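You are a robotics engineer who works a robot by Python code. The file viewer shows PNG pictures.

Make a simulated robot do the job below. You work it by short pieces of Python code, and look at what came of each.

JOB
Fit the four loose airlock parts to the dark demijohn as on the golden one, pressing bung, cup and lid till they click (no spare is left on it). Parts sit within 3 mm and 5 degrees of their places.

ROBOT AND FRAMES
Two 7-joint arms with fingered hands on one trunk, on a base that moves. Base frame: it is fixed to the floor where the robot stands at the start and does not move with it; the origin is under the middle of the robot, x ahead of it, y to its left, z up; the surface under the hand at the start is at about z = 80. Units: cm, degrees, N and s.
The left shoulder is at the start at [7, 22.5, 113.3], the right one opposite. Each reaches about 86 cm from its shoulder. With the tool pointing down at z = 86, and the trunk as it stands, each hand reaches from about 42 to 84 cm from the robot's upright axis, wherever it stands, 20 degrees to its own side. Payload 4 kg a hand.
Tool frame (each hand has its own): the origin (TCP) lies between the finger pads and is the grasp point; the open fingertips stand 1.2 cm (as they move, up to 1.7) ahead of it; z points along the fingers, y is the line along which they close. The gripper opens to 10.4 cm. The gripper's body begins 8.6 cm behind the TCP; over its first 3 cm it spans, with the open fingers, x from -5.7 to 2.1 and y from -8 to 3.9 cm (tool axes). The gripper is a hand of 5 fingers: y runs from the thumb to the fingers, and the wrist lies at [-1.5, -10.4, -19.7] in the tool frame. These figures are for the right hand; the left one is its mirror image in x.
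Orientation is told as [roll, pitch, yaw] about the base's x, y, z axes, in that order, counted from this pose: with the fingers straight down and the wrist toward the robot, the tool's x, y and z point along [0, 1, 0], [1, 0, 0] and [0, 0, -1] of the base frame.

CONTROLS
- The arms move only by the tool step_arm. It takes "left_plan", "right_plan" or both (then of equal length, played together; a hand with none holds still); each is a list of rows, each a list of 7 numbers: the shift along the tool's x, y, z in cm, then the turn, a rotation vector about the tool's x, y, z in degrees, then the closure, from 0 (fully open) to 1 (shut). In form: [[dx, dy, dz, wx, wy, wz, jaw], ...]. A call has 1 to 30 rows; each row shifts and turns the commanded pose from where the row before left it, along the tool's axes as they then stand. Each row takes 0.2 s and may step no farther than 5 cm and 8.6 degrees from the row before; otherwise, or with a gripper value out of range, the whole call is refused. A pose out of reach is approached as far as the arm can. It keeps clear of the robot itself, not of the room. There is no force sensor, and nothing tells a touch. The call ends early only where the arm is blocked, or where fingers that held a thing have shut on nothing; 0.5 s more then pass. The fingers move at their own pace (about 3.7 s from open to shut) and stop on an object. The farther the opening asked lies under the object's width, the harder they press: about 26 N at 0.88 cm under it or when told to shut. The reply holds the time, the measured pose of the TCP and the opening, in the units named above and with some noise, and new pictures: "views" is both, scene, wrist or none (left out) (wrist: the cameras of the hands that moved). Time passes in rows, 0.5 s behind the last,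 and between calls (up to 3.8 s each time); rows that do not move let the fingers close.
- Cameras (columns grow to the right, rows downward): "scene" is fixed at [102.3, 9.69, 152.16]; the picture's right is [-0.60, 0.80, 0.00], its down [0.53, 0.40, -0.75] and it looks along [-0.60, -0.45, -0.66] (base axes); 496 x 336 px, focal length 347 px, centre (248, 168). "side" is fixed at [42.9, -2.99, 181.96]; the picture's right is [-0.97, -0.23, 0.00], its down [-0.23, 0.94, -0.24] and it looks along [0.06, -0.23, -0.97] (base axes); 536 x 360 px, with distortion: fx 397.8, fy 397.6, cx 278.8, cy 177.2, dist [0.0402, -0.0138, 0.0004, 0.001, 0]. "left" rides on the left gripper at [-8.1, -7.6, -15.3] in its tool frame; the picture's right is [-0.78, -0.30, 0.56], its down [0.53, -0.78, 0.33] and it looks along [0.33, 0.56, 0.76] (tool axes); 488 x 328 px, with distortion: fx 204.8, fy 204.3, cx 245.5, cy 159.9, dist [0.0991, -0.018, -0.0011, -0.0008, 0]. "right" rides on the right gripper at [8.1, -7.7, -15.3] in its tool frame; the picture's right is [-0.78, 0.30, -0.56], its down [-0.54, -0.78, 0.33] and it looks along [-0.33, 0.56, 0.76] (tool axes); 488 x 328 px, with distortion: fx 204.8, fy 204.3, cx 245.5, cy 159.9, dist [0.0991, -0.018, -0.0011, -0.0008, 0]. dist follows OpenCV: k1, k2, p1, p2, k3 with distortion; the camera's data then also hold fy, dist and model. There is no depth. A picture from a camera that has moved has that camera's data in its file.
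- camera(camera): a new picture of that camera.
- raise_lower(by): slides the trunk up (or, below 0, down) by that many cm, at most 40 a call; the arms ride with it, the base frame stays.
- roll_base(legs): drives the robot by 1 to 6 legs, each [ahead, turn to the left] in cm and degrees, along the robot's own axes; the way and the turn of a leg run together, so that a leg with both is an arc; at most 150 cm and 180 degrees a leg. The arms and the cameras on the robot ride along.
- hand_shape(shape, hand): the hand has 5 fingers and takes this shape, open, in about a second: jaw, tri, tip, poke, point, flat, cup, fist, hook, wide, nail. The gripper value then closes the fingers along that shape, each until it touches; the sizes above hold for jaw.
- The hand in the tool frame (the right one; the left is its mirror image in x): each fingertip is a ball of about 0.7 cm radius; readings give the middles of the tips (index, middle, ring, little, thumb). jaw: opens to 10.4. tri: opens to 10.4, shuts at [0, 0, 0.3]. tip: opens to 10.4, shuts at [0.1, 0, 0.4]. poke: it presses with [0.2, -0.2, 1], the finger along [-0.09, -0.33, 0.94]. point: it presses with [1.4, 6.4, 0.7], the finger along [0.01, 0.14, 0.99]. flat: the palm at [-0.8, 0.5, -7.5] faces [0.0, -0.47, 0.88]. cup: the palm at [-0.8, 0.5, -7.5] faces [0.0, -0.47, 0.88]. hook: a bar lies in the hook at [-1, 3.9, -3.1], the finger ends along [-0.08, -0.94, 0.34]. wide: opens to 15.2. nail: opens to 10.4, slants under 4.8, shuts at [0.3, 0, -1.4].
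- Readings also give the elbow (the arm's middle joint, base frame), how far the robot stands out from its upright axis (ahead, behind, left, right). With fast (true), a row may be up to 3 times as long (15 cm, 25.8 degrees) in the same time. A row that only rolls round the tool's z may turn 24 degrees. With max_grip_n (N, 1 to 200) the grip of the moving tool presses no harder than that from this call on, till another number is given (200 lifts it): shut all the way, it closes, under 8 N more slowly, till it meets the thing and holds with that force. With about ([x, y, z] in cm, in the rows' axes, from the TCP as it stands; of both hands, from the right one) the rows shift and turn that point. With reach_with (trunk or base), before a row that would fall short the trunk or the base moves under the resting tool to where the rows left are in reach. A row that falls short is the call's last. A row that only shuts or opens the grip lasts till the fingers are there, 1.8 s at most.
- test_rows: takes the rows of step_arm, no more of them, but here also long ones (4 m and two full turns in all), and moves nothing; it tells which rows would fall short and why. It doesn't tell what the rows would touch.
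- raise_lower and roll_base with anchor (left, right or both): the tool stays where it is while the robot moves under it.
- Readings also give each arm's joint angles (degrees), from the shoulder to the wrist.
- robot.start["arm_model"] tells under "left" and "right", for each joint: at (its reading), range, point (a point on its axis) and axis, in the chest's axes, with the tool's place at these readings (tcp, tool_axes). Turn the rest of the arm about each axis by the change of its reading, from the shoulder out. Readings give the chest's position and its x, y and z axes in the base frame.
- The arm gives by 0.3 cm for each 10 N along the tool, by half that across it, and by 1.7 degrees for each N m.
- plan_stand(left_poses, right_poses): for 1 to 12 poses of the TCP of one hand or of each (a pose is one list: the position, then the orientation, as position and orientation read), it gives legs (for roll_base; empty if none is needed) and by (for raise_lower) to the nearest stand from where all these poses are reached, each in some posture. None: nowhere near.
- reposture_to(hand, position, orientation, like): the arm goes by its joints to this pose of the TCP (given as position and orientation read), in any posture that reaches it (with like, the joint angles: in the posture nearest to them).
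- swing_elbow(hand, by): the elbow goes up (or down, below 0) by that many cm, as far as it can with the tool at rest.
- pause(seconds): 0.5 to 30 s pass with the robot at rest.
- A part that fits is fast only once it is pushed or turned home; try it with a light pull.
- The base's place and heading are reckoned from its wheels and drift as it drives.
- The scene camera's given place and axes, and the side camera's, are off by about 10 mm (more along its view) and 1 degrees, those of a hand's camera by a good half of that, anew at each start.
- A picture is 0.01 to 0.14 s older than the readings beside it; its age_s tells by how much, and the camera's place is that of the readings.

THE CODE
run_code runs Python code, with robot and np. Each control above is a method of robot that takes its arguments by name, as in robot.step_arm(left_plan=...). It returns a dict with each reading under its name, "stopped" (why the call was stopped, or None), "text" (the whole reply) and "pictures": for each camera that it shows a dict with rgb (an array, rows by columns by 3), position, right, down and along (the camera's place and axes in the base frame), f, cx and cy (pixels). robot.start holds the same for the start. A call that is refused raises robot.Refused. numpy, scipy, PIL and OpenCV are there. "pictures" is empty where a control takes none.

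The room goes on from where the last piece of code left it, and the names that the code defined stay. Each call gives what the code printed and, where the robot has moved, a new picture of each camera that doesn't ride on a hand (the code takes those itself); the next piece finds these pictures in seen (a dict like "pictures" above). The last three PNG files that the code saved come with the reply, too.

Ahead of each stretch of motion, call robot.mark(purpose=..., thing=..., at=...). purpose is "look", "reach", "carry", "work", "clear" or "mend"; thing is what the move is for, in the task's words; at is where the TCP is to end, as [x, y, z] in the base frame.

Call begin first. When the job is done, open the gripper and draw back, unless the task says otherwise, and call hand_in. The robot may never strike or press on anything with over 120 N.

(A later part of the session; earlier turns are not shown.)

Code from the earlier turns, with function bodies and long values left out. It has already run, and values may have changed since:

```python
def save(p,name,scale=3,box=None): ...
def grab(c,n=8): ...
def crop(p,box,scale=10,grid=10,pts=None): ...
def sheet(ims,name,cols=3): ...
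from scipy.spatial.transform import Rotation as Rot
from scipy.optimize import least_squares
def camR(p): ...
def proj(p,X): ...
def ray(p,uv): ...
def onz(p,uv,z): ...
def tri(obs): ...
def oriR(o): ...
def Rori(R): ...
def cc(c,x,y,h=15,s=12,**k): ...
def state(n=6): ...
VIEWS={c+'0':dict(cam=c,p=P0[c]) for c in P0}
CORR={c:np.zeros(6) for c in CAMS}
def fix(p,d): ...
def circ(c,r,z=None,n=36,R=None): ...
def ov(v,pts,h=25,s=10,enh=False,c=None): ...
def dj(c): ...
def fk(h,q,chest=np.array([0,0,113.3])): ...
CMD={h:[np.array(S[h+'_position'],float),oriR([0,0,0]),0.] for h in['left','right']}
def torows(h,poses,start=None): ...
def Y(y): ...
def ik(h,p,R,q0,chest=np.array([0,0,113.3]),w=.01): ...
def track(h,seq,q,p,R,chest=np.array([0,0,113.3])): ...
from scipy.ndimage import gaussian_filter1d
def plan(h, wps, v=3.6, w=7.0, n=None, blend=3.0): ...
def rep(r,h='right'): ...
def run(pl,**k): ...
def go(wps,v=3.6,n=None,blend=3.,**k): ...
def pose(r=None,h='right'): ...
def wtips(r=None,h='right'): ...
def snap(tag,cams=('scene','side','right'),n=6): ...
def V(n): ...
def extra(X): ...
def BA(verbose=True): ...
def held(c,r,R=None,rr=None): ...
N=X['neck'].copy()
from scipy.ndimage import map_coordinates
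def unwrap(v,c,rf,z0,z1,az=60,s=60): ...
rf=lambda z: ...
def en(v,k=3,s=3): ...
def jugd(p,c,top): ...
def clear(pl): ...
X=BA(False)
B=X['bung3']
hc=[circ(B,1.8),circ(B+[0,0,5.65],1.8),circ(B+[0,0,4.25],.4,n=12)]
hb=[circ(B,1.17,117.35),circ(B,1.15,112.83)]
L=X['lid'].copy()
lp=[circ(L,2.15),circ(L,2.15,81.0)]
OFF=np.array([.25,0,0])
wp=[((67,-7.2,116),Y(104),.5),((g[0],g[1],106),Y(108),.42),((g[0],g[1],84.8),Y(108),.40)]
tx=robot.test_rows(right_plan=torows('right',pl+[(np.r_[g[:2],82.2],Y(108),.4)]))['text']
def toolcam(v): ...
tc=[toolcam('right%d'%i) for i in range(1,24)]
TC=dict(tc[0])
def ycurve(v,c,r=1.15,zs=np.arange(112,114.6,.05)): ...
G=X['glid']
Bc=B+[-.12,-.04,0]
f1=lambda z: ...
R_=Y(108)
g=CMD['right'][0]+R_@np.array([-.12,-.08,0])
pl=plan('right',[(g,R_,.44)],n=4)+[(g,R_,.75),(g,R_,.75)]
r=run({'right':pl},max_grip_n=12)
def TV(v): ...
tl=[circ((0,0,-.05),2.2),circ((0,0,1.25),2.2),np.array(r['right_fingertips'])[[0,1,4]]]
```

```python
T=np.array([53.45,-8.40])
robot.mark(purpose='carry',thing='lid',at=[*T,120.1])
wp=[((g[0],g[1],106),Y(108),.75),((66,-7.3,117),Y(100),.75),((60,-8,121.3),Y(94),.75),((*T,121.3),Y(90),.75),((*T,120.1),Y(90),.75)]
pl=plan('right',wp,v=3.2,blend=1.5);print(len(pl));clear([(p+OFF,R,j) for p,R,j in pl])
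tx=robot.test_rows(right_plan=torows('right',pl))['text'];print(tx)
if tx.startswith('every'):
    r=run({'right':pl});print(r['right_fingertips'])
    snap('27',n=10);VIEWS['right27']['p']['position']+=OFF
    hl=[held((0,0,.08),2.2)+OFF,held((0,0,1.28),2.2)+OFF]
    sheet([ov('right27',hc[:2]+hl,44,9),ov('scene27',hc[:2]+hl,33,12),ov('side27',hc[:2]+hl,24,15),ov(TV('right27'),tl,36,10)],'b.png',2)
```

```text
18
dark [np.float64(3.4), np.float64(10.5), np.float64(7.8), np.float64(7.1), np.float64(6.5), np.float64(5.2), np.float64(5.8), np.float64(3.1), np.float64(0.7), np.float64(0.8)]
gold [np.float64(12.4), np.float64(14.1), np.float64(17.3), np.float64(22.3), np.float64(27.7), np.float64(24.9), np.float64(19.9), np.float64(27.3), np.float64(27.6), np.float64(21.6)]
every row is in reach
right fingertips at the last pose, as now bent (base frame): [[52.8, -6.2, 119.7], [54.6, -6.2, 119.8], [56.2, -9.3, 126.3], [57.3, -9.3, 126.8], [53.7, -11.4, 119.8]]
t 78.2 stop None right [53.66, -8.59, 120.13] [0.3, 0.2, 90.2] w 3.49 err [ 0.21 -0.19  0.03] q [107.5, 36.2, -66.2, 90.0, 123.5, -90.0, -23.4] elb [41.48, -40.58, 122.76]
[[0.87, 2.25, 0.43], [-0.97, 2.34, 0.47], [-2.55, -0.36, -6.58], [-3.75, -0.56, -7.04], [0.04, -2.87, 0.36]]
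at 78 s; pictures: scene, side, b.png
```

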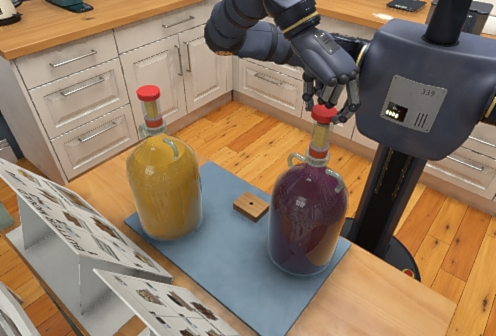

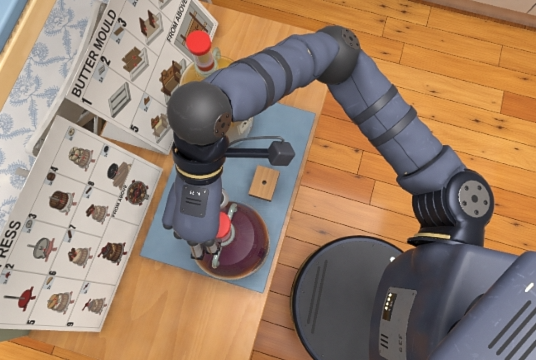

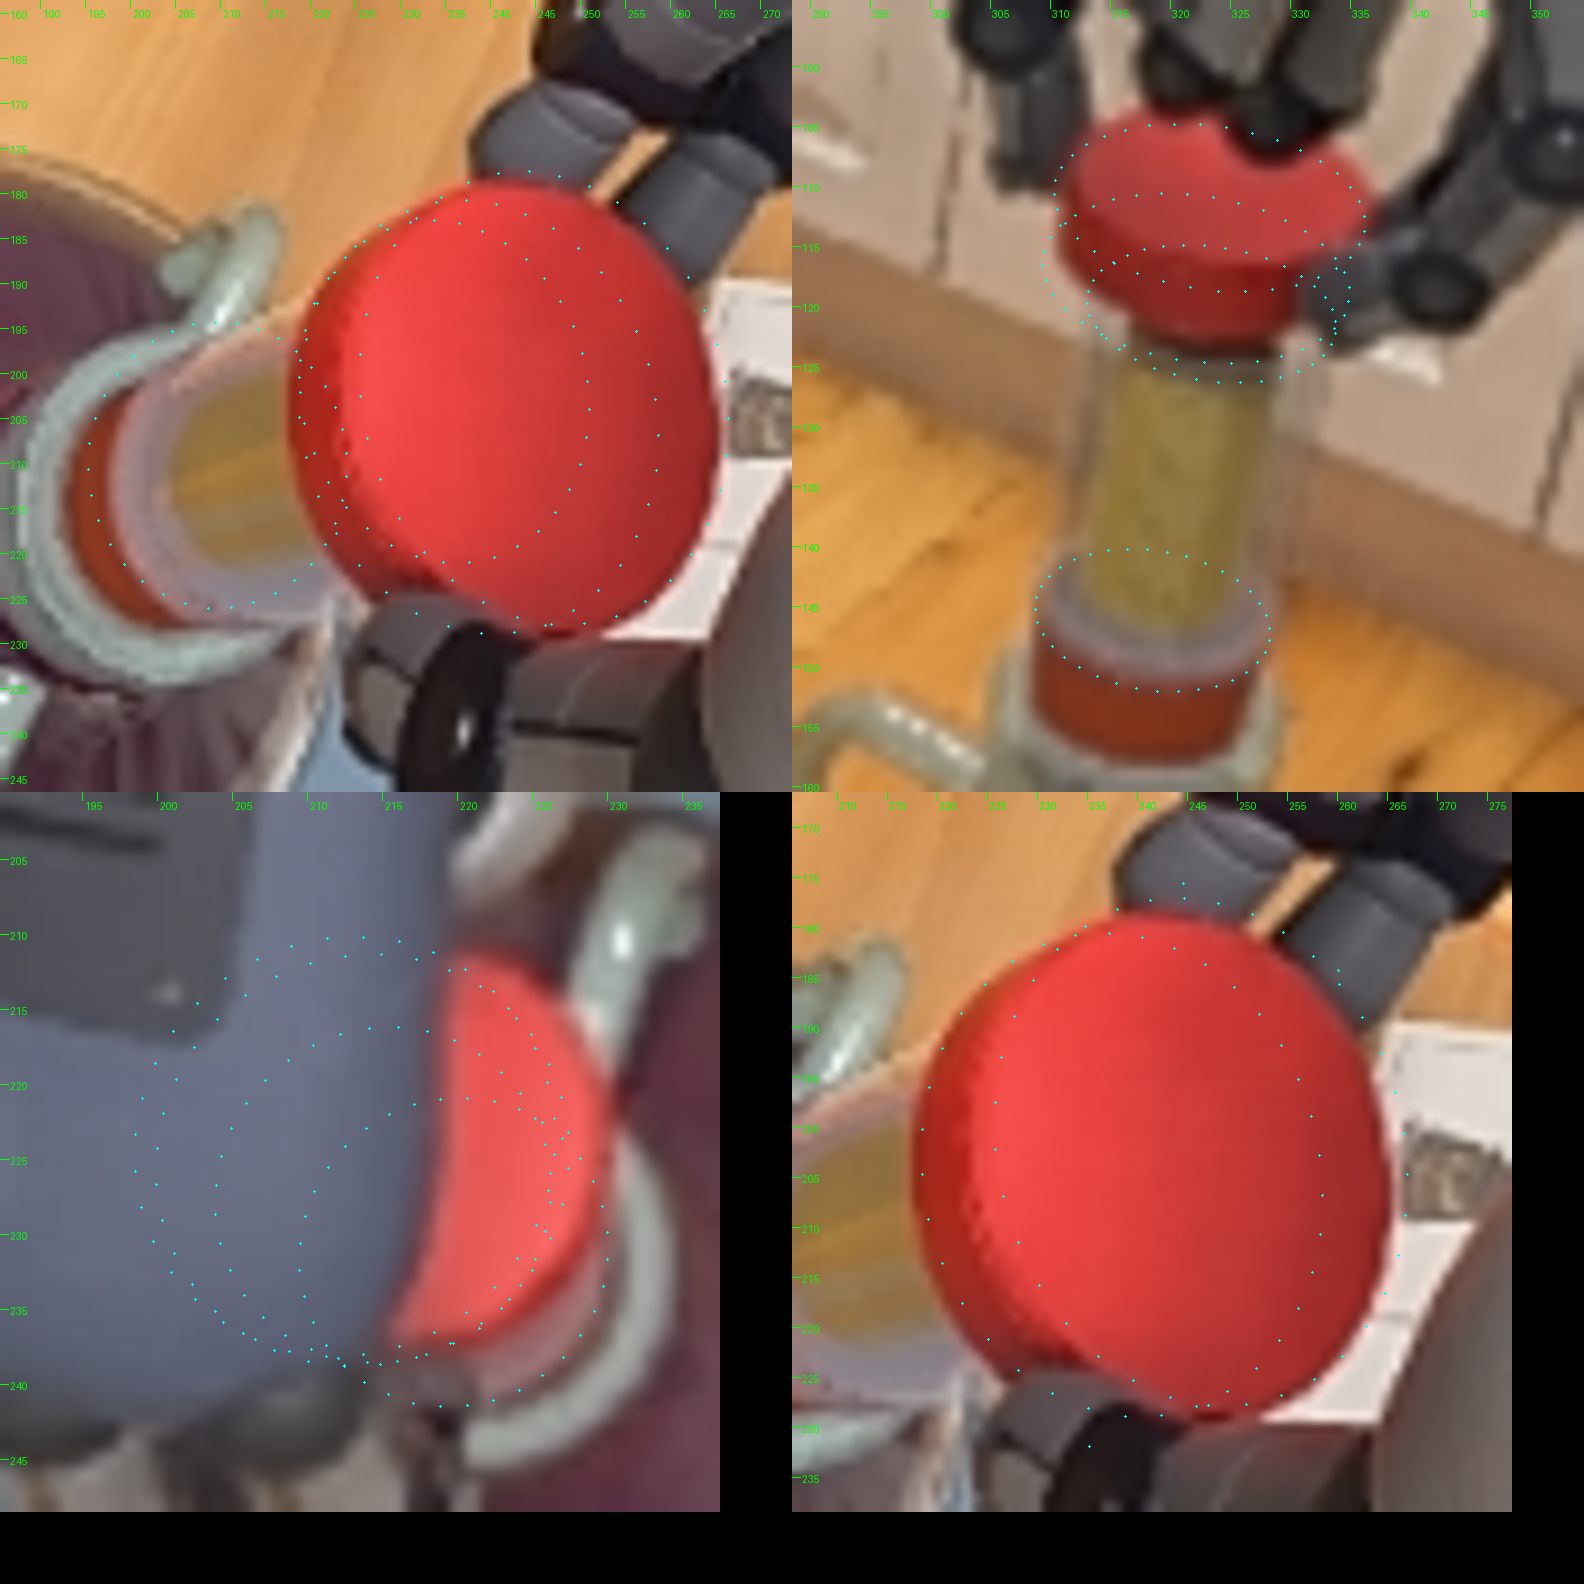

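```python
def anchor(v,Xw,uv):
    # shift a hand view in x,y so that a known point falls on its pixel
    p=V(v);d=Xw-onz(p,uv,Xw[2]);VIEWS[v]['p']['position']=VIEWS[v]['p']['position']+d;return d
uvB=proj(V('right27'),B)[0]+[2.0,.9];print(uvB,anchor('right27',B,uvB))
lt=tri([(V('right27'),(244.1,203.2)),(V('scene27'),(323.8,109.8))]);print(lt)
from scipy.spatial import ConvexHull
def lidpts(x,r=2.2,h=1.25):
    R=Rot.from_rotvec([x[3],x[4],0],degrees=True).as_matrix();c=np.array(x[:3])
    return [circ(c,r-.08,n=72,R=R),circ(c-R[:,2]*.1,r,n=72,R=R),circ(c-R[:,2]*h,r,n=72,R=R)]
def sd(p,x,pts,r=2.2):
    H=ConvexHull(proj(p,np.vstack(lidpts(x,r))));return (pts@H.equations[:,:2].T+H.equations[:,2]).max(1)
def edges(v,x,rng):
    p=V(v);a=p['rgbf'];red=(a[...,0]-(a[...,1]+a[...,2])/2)
    uv=proj(p,np.vstack(lidpts(x)));c=uv.mean(0);out=[]
    for a0,a1 in rng:
        for an in np.radians(np.arange(a0,a1,4)):
            d=np.array([np.cos(an),np.sin(an)]);s=np.arange(0,40,.1);P=c+s[:,None]*d
            i=np.argmax(sd(p,x,P)>0);P=P[i-25:i+26]
            val=np.stack([map_coordinates(a[...,k],[P[:,1],P[:,0]],order=3) for k in range(3)],1)
            gr=np.linalg.norm(gaussian_filter1d(val,3,axis=0,order=1),axis=1);out.append(P[np.argmax(gr)])
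    return np.array(out)
x0=np.r_[lt[0],0,0]
RG={'right27':[(-30,65),(130,255)],'scene27':[(70,175),(195,245),(-45,-15)],'side27':[(-65,70)]}
ED={v:edges(v,x0,RG[v]) for v in RG}
def fitlid(ED,x0,tilt=1.5):
    f=lambda x:np.r_[np.concatenate([sd(V(v),x,ED[v],x[5])/.6 for v in ED]),x[3:5]/tilt]
    return least_squares(f,np.r_[x0[:5],2.2],loss='soft_l1',diff_step=None).x
x=fitlid(ED,x0);print(x.round(2),B,X['tube'])
ims=[]
for v,h,s in(('right27',44,9),('scene27',22,18),('side27',22,18)):
    ims.append(ov(v,[lidpts(x,x[5])[0][::2],lidpts(x,x[5])[2][::2]]+([hc[0],circ(N,2.3),circ(N,1.68)] if v[0]=='r' else []),h,s))
sheet(ims,'b.png',2)
```

```text
[212.31858496 210.61154723] [-0.2716412  -0.02162078  0.        ]
(array([ 53.36840565,  -8.83634239, 120.0518523 ]), [array([ 0. , -0.8]), array([-0.4,  0. ])])
[ 53.53  -8.76 120.17  -2.13   1.     2.22] [ 53.70166198  -8.33271044 112.57660232] [ 53.6855598   -8.36927909 116.7540536 ]
at 78 s; pictures: b.png
```

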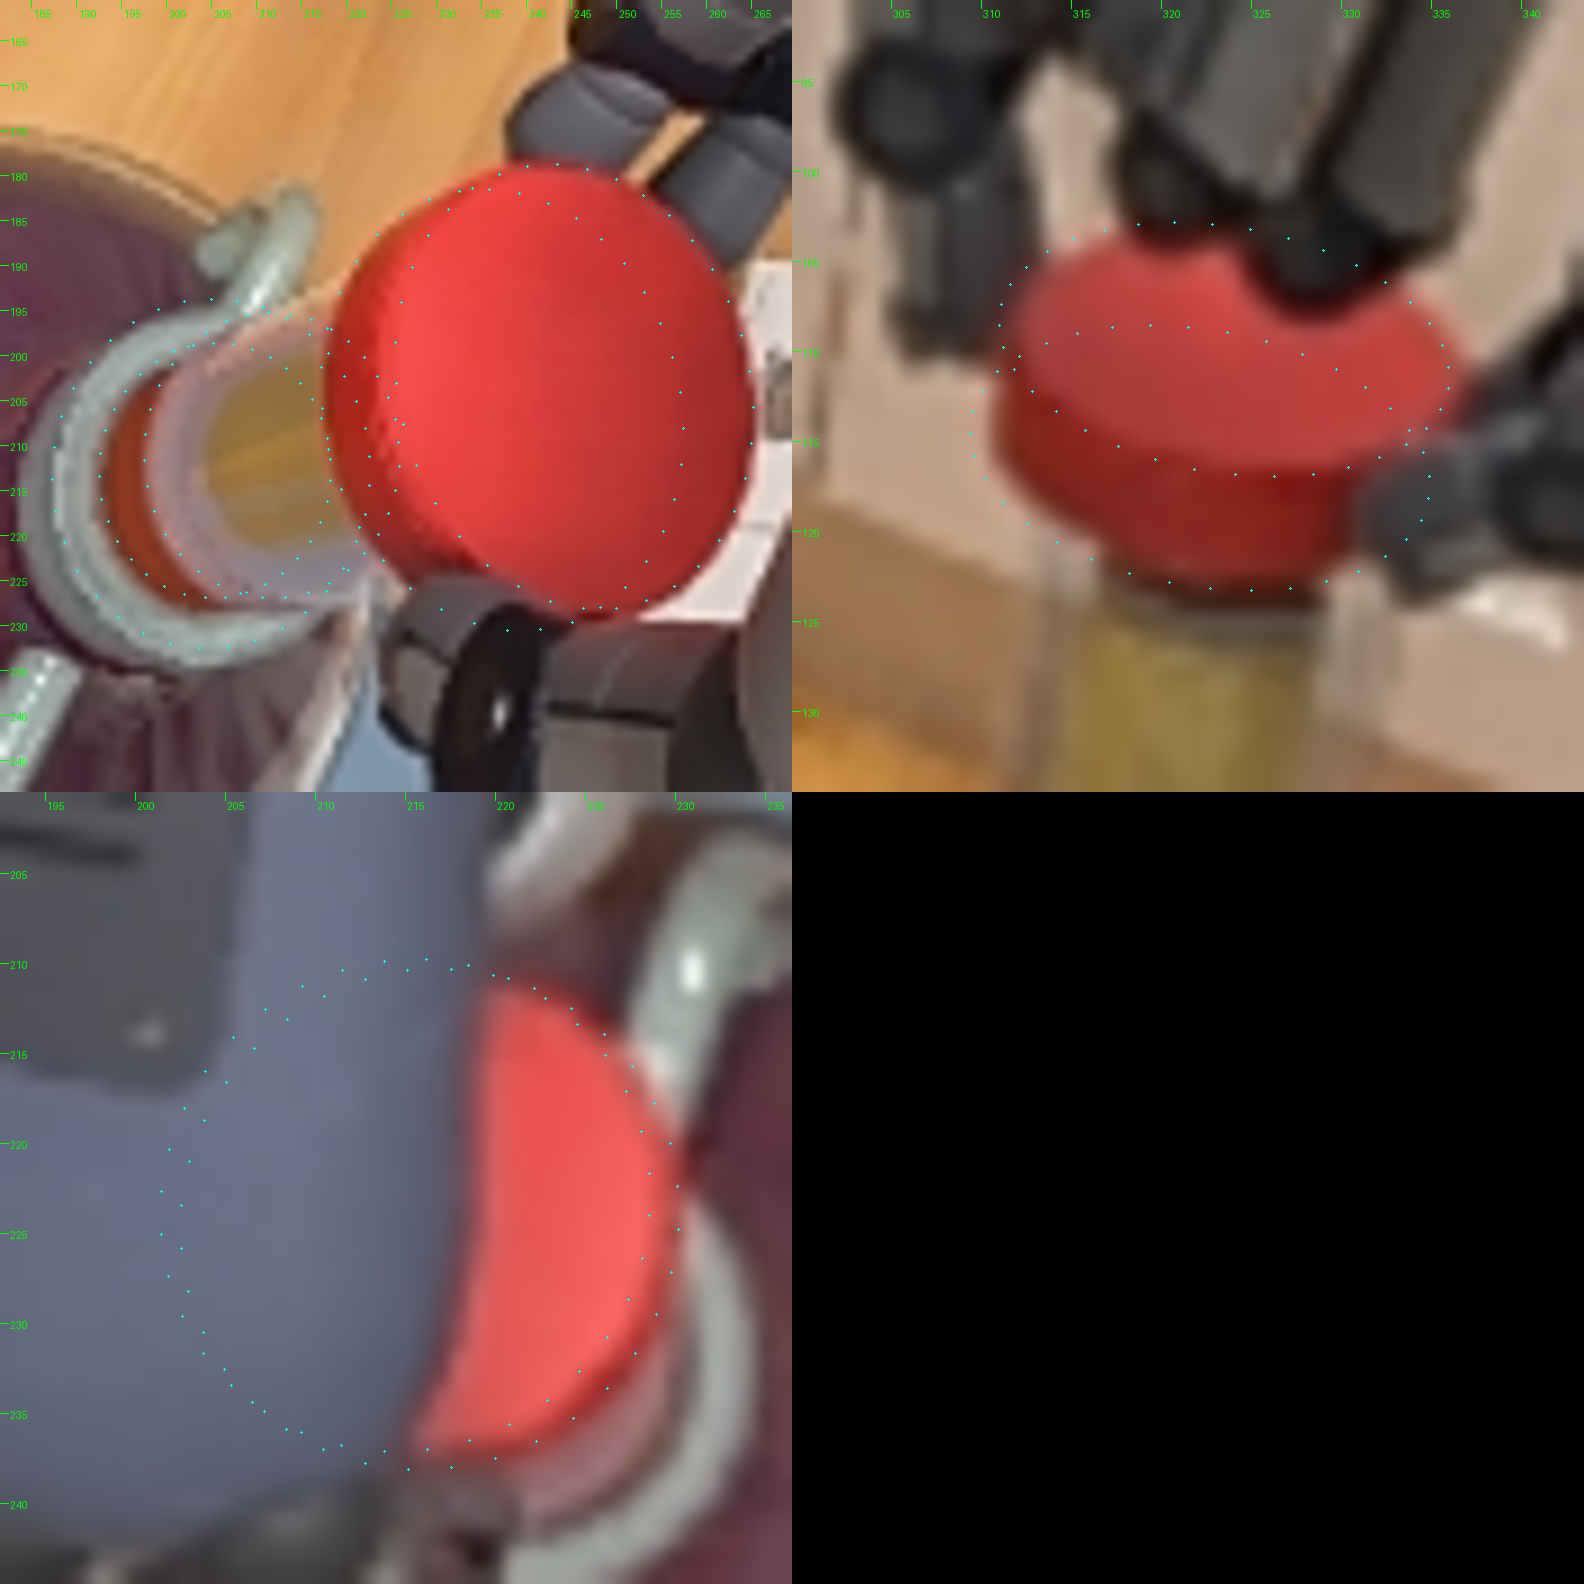

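```python
T=T+[.23,.31];R_=Y(90)
robot.mark(purpose='carry',thing='lid',at=[*T,119.65])
r=run({'right':[(np.r_[T-[.06,.08],119.9],R_,.75),(np.r_[T,119.65],R_,.75)]})
snap('28',n=10)
p=V('right28')
def neckfit(v):
    # edge between bung and glass rim, near side
    p=V(v);a=p['rgbf'];d=p['position'][:2]-N[:2];a0=np.arctan2(d[1],d[0]);E_=[]
    for an in a0+np.radians(np.arange(-62,63,4)):
        rr=np.arange(1.25,2.15,.01);uv=proj(p,np.stack([B[0]+rr*np.cos(an),B[1]+rr*np.sin(an),N[2]+0*rr],1))
        val=map_coordinates(a[...,1],[uv[:,1],uv[:,0]],order=3);k=np.argmax(gaussian_filter1d(val,4,order=1));E_.append([rr[k]*np.cos(an),rr[k]*np.sin(an)])
    E_=np.array(E_);return least_squares(lambda c:np.linalg.norm(E_-c,axis=1)-1.68,[0,0],loss='soft_l1',f_scale=.03).x
for v in('right7','right10','right20'):print(v,neckfit(v).round(2))
for i in range(2):
    d=neckfit('right28');print(d);VIEWS['right28']['p']['position']=VIEWS['right28']['p']['position']-np.r_[d,0]
x0=np.r_[53.7,-8.35,119.7,0,0]
ED={v.replace('27','28'):edges(v.replace('27','28'),x0,RG[v]) for v in RG}
x=fitlid(ED,x0);print('all',x.round(2));print('fixed',fitlid({v:ED[v] for v in['scene28','side28']},x0).round(2))
ims=[]
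for v,h,s in(('right28',44,9),('scene28',22,18),('side28',22,18)):
    xx=np.r_[53.7,-8.35,x[2],0,0]
    ims.append(ov(v,[lidpts(xx,x[5])[0][::2],lidpts(xx,x[5])[2][::2]]+([hc[0],circ(B,2.3,N[2]),circ(B,1.68,N[2])] if v[0]=='r' else []),h,s))
sheet(ims,'b.png',2)
```

```text
t 79.0 stop None right [53.82, -8.17, 119.72] [0.3, 0.2, 90.3] w 3.5 err [ 0.14 -0.08  0.07] q [106.9, 35.8, -66.4, 89.8, 123.0, -89.5, -23.7] elb [41.74, -40.2, 122.32]
right7 [-0.01  0.04]
right10 [-0.03 -0.05]
right20 [ 0.03 -0.01]
[0.08701454 0.00284024]
[ 0.00227205 -0.00492657]
all [ 53.77  -8.3  119.85  -1.13   1.57   2.2 ]
fixed [ 53.77  -8.44 119.81  -0.86   9.55   2.05]
at 79 s; pictures: scene, side, b.png
```

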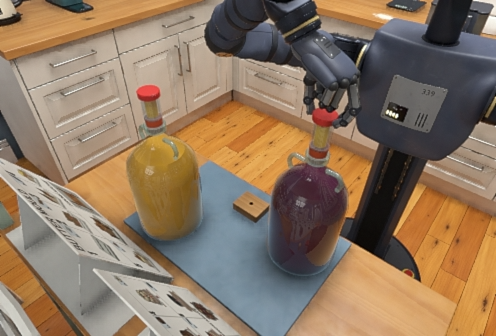

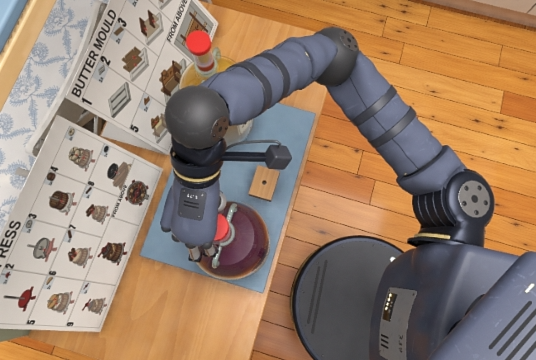

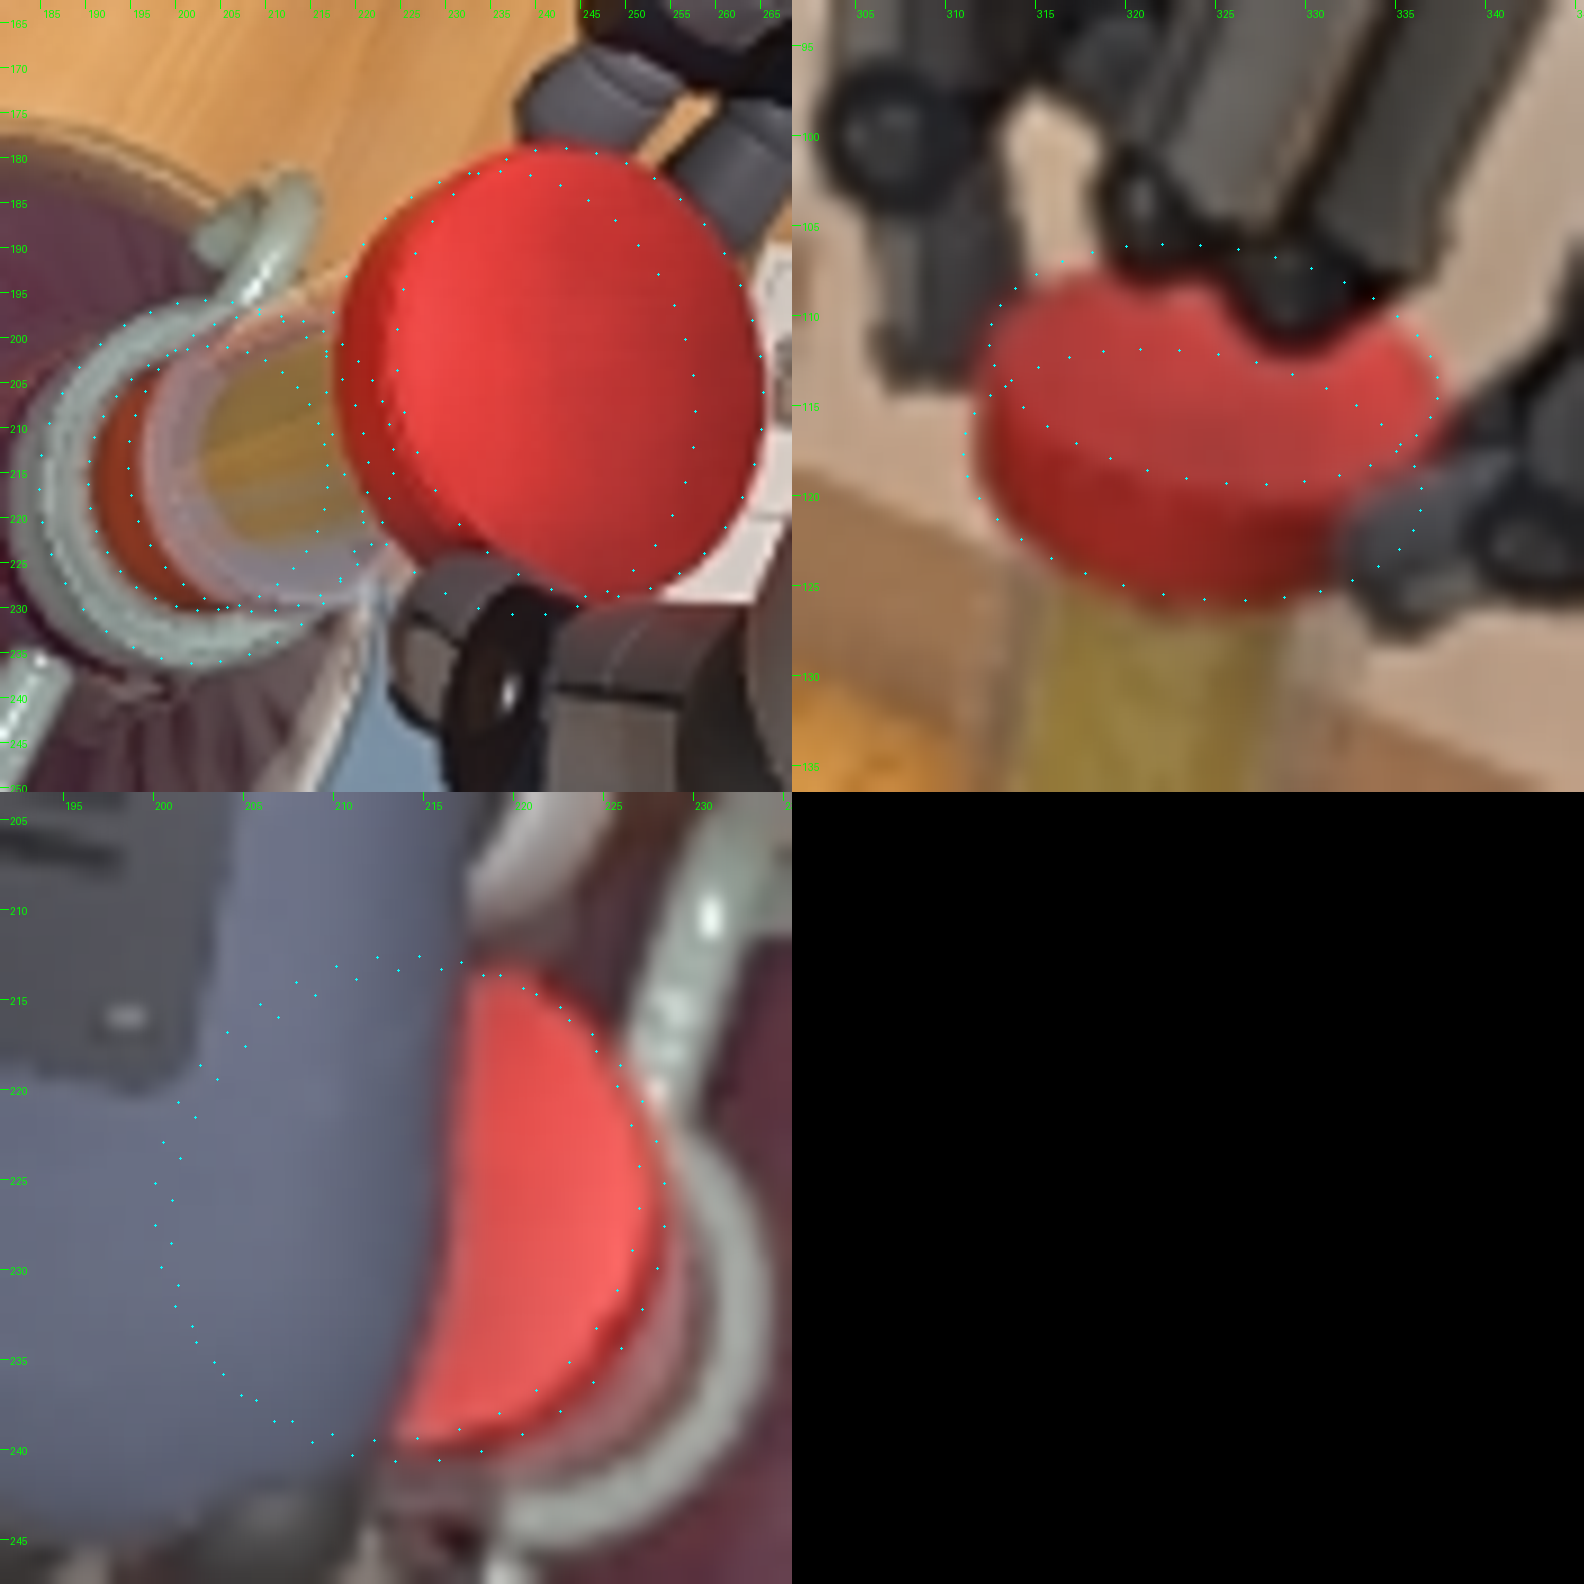

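```python
T=T-[.04,.04]
robot.mark(purpose='carry',thing='lid',at=[*T,118.85])
r=run({'right':[(np.r_[T,z],R_,.75) for z in(119.4,119.1,118.85)]})
snap('29',n=6)
if r['right_position'][2]-118.85<.28:
    robot.mark(purpose='work',thing='lid',at=[*T,117.3])
    r=run({'right':[(np.r_[T,z],R_,.78) for z in(118.55,118.2,117.9,117.6,117.3)]},max_grip_n=22)
print(r['right_fingertips'])
snap('30',n=10)
def lidview(tag,z=118.56):
    for i in range(2):
        d=neckfit('right'+tag);VIEWS['right'+tag]['p']['position']=VIEWS['right'+tag]['p']['position']-np.r_[d,0]
    ims=[];xx=np.r_[53.7,-8.35,z,0,0]
    for v,h,s in(('right'+tag,44,9),('scene'+tag,28,14),('side'+tag,22,18)):
        ims.append(ov(v,[lidpts(xx)[0][::2],lidpts(xx)[2][::2]]+([hc[0],circ(B,1.68,N[2])] if v[:2]!='si' else []),h,s))
    xx=np.r_[G,0,0];ims.append(ov('scene'+tag,[lidpts(xx)[0][::2],lidpts(xx)[2][::2],circ(G,1.8,B[2]),circ(G,1.68,N[2])],28,14))
    sheet(ims,'b.png',2)
lidview('30');print(G)
```

```text
t 79.9 stop None right [53.92, -8.23, 118.77] [0.3, 0.3, 90.3] w 3.57 err [ 0.28 -0.1  -0.08] q [106.0, 36.3, -66.5, 90.9, 122.6, -88.8, -23.7] elb [41.56, -40.64, 121.91]
t 81.2 stop None right [53.82, -8.11, 118.33] [-0.2, -0.4, 90.1] w 3.4 err [0.18 0.02 1.03] q [105.0, 37.1, -66.2, 92.3, 121.9, -87.6, -23.6] elb [41.06, -41.11, 121.28]
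[[0.89, 2.15, 0.29], [-0.85, 2.16, 0.28], [-2.55, -0.36, -6.58], [-3.75, -0.56, -7.04], [-0.06, -2.98, 0.32]]
[ 65.50898103 -40.08471541 118.57434808]
at 81 s; pictures: scene, side, b.png
```

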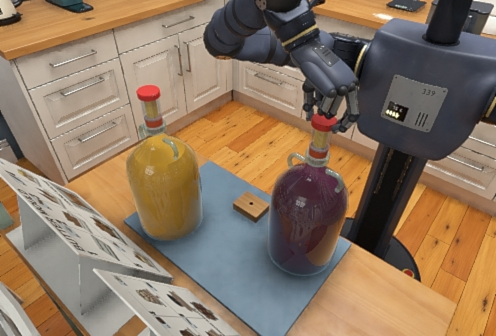

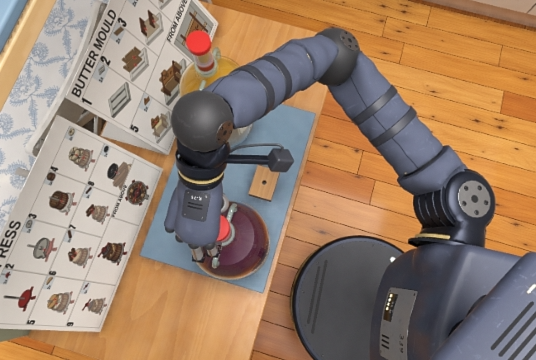

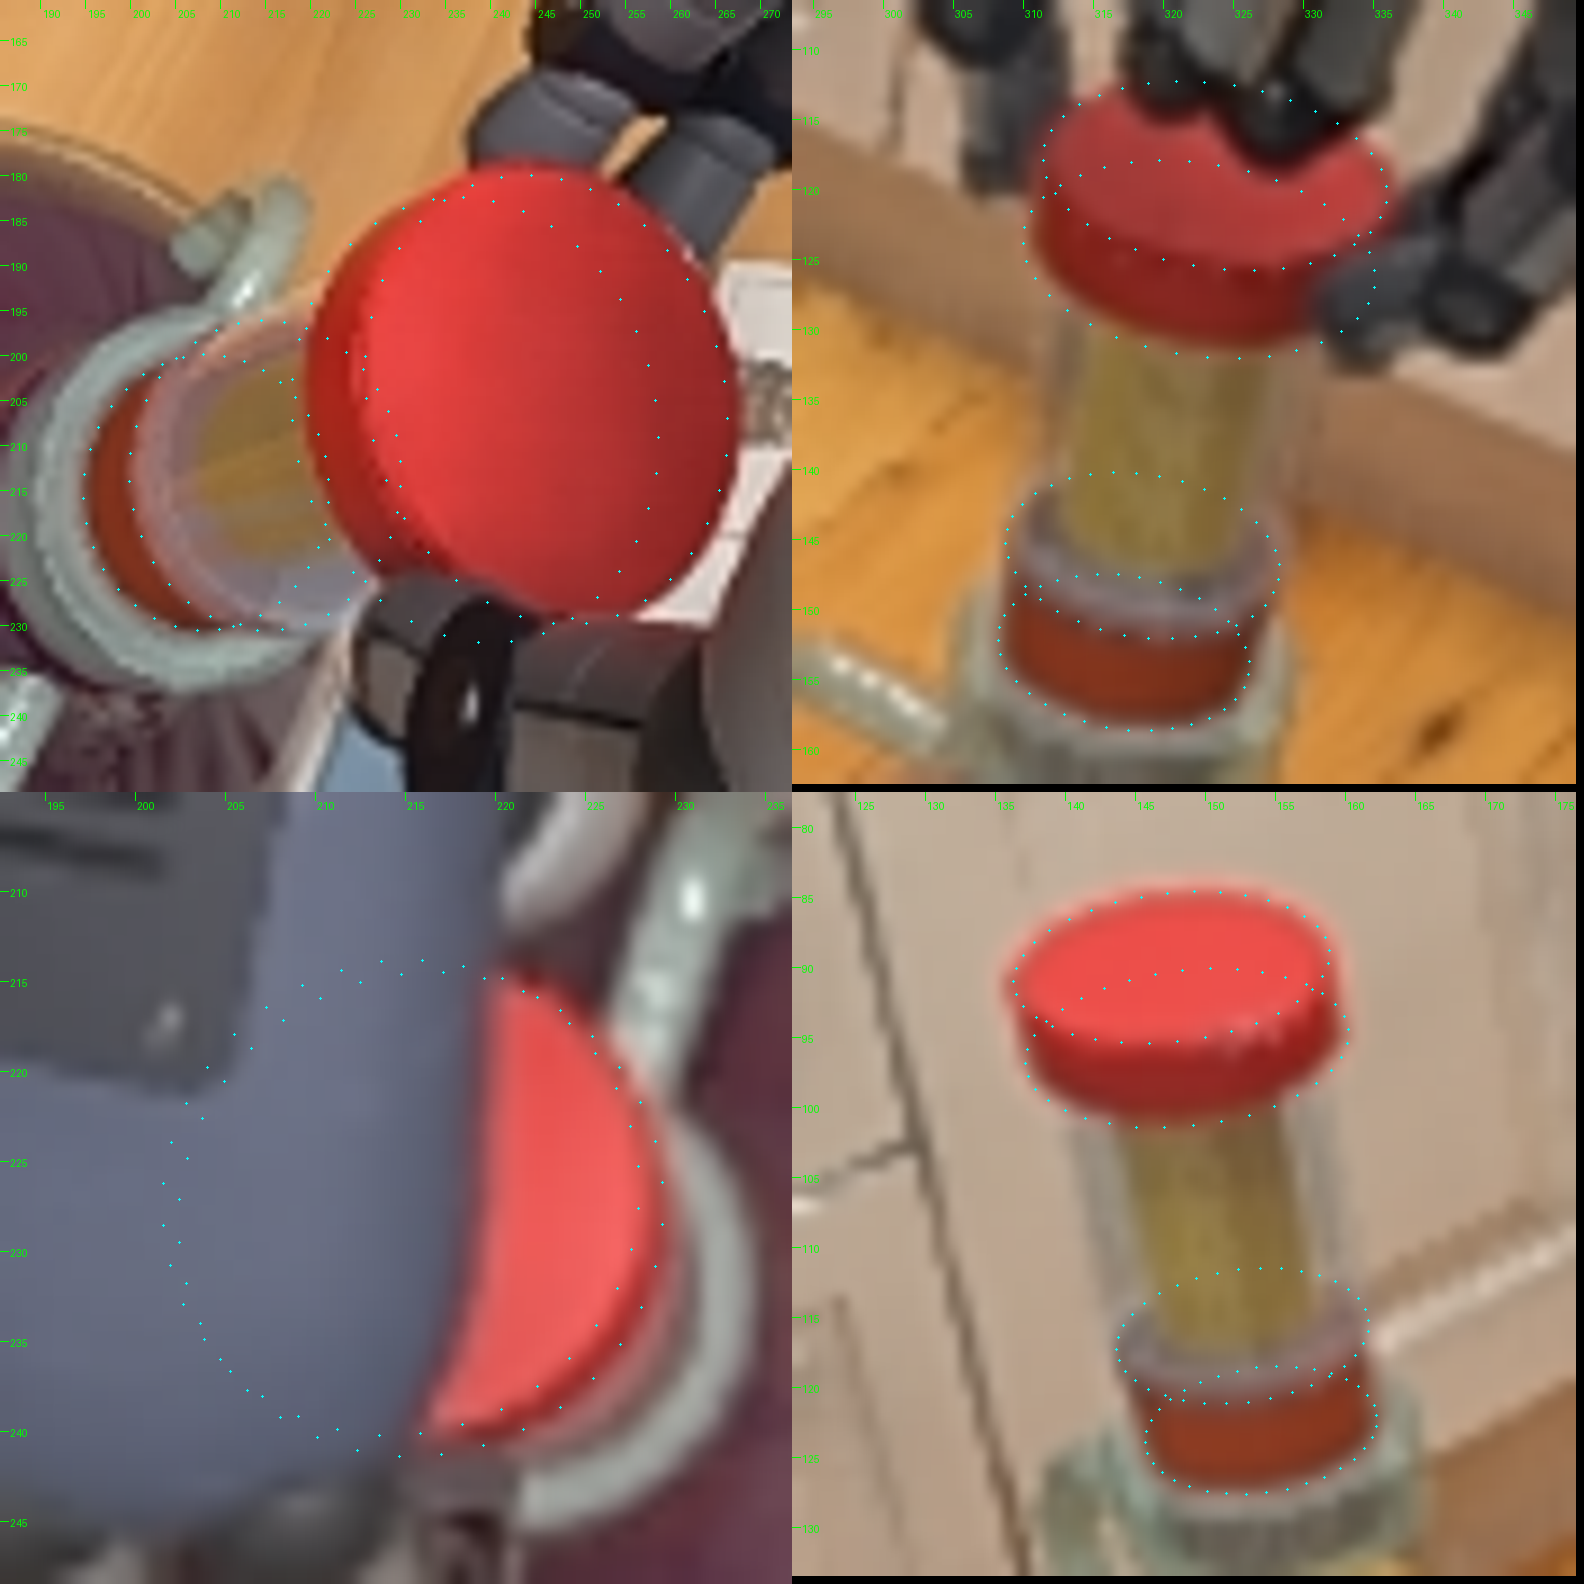

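```python
robot.mark(purpose='work',thing='lid',at=[*T,118.9])
r=run({'right':[(np.r_[T,z],R_,.78) for z in(117.8,118.25)]})
r=run({'right':[(np.r_[T,z],R_,.78) for z in(118.25,118.3,118.4,118.55,118.72,118.9)]},max_grip_n=2.5);print(r['right_fingertips'])
snap('31',n=10);lidview('31')
```

```text
t 81.9 stop None right [53.85, -8.2, 118.43] [0.2, 0.0, 90.2] w 3.29 err [ 0.21 -0.07  0.18] q [105.2, 36.8, -66.0, 91.7, 122.2, -88.3, -23.7] elb [41.66, -41.01, 121.66]
t 83.5 stop None right [53.75, -8.26, 118.9] [0.3, 0.1, 90.3] w 3.63 err [ 0.11 -0.13  0.  ] q [105.6, 36.4, -65.8, 91.1, 122.3, -88.9, -23.5] elb [41.6, -40.52, 121.62]
[[0.85, 2.31, 0.42], [-0.87, 2.37, 0.46], [-2.51, -0.64, -6.07], [-3.72, -0.67, -6.62], [0.05, -3.0, 0.3]]
at 83 s; pictures: scene, side, b.png
```

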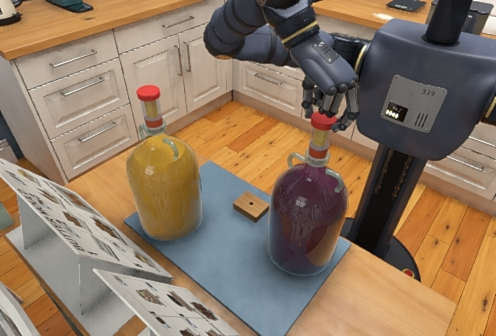

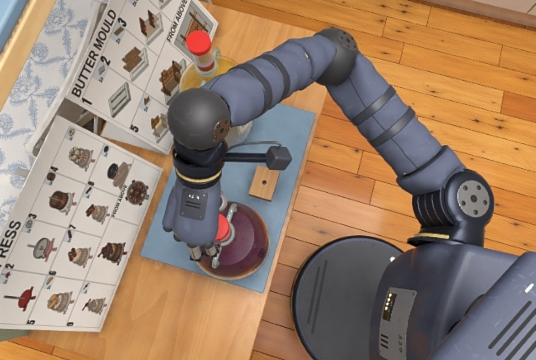

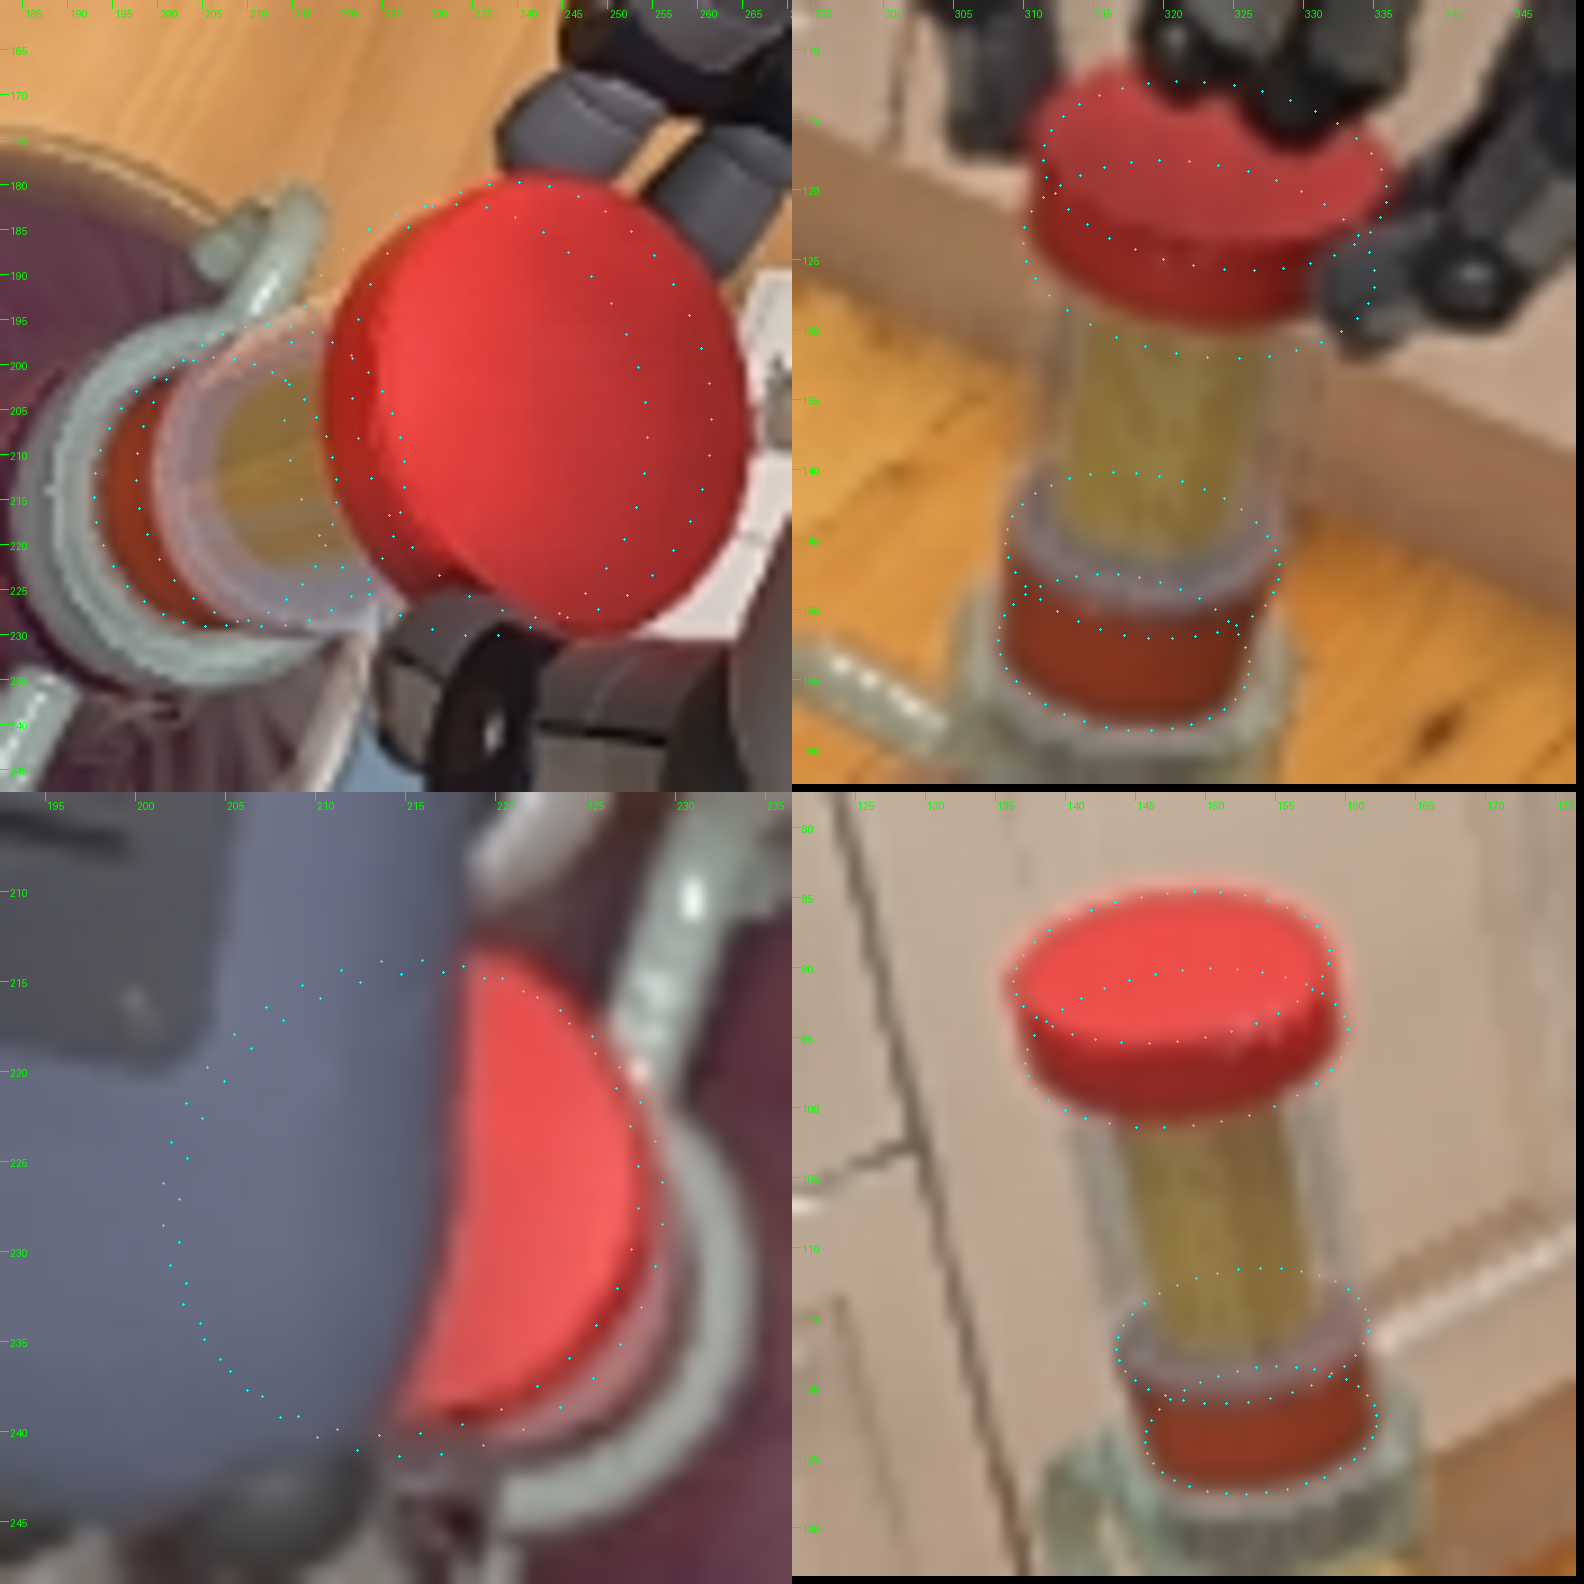

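```python
def br(v,k=1.4):
    p=dict(V(v));p['rgb']=np.clip(p['rgbf']*k,0,255).astype(np.uint8);return p
sheet([cc(br('right'+t),207,214,24,11) for t in('29','30','31')]+[cc(br('scene'+t),318,150,16,16) for t in('29','30','31')],'a.png',3)
sheet([unwrap(br('scene'+t),N,rf,109.5,114.5,s=120) for t in('14','17','29','30','31')]+[unwrap(br('right'+t),N,rf,109.5,114.5,s=120) for t in('14','17','28','30','31')],'b.png',5)
```

```text
at 83 s; pictures: a.png, b.png
```

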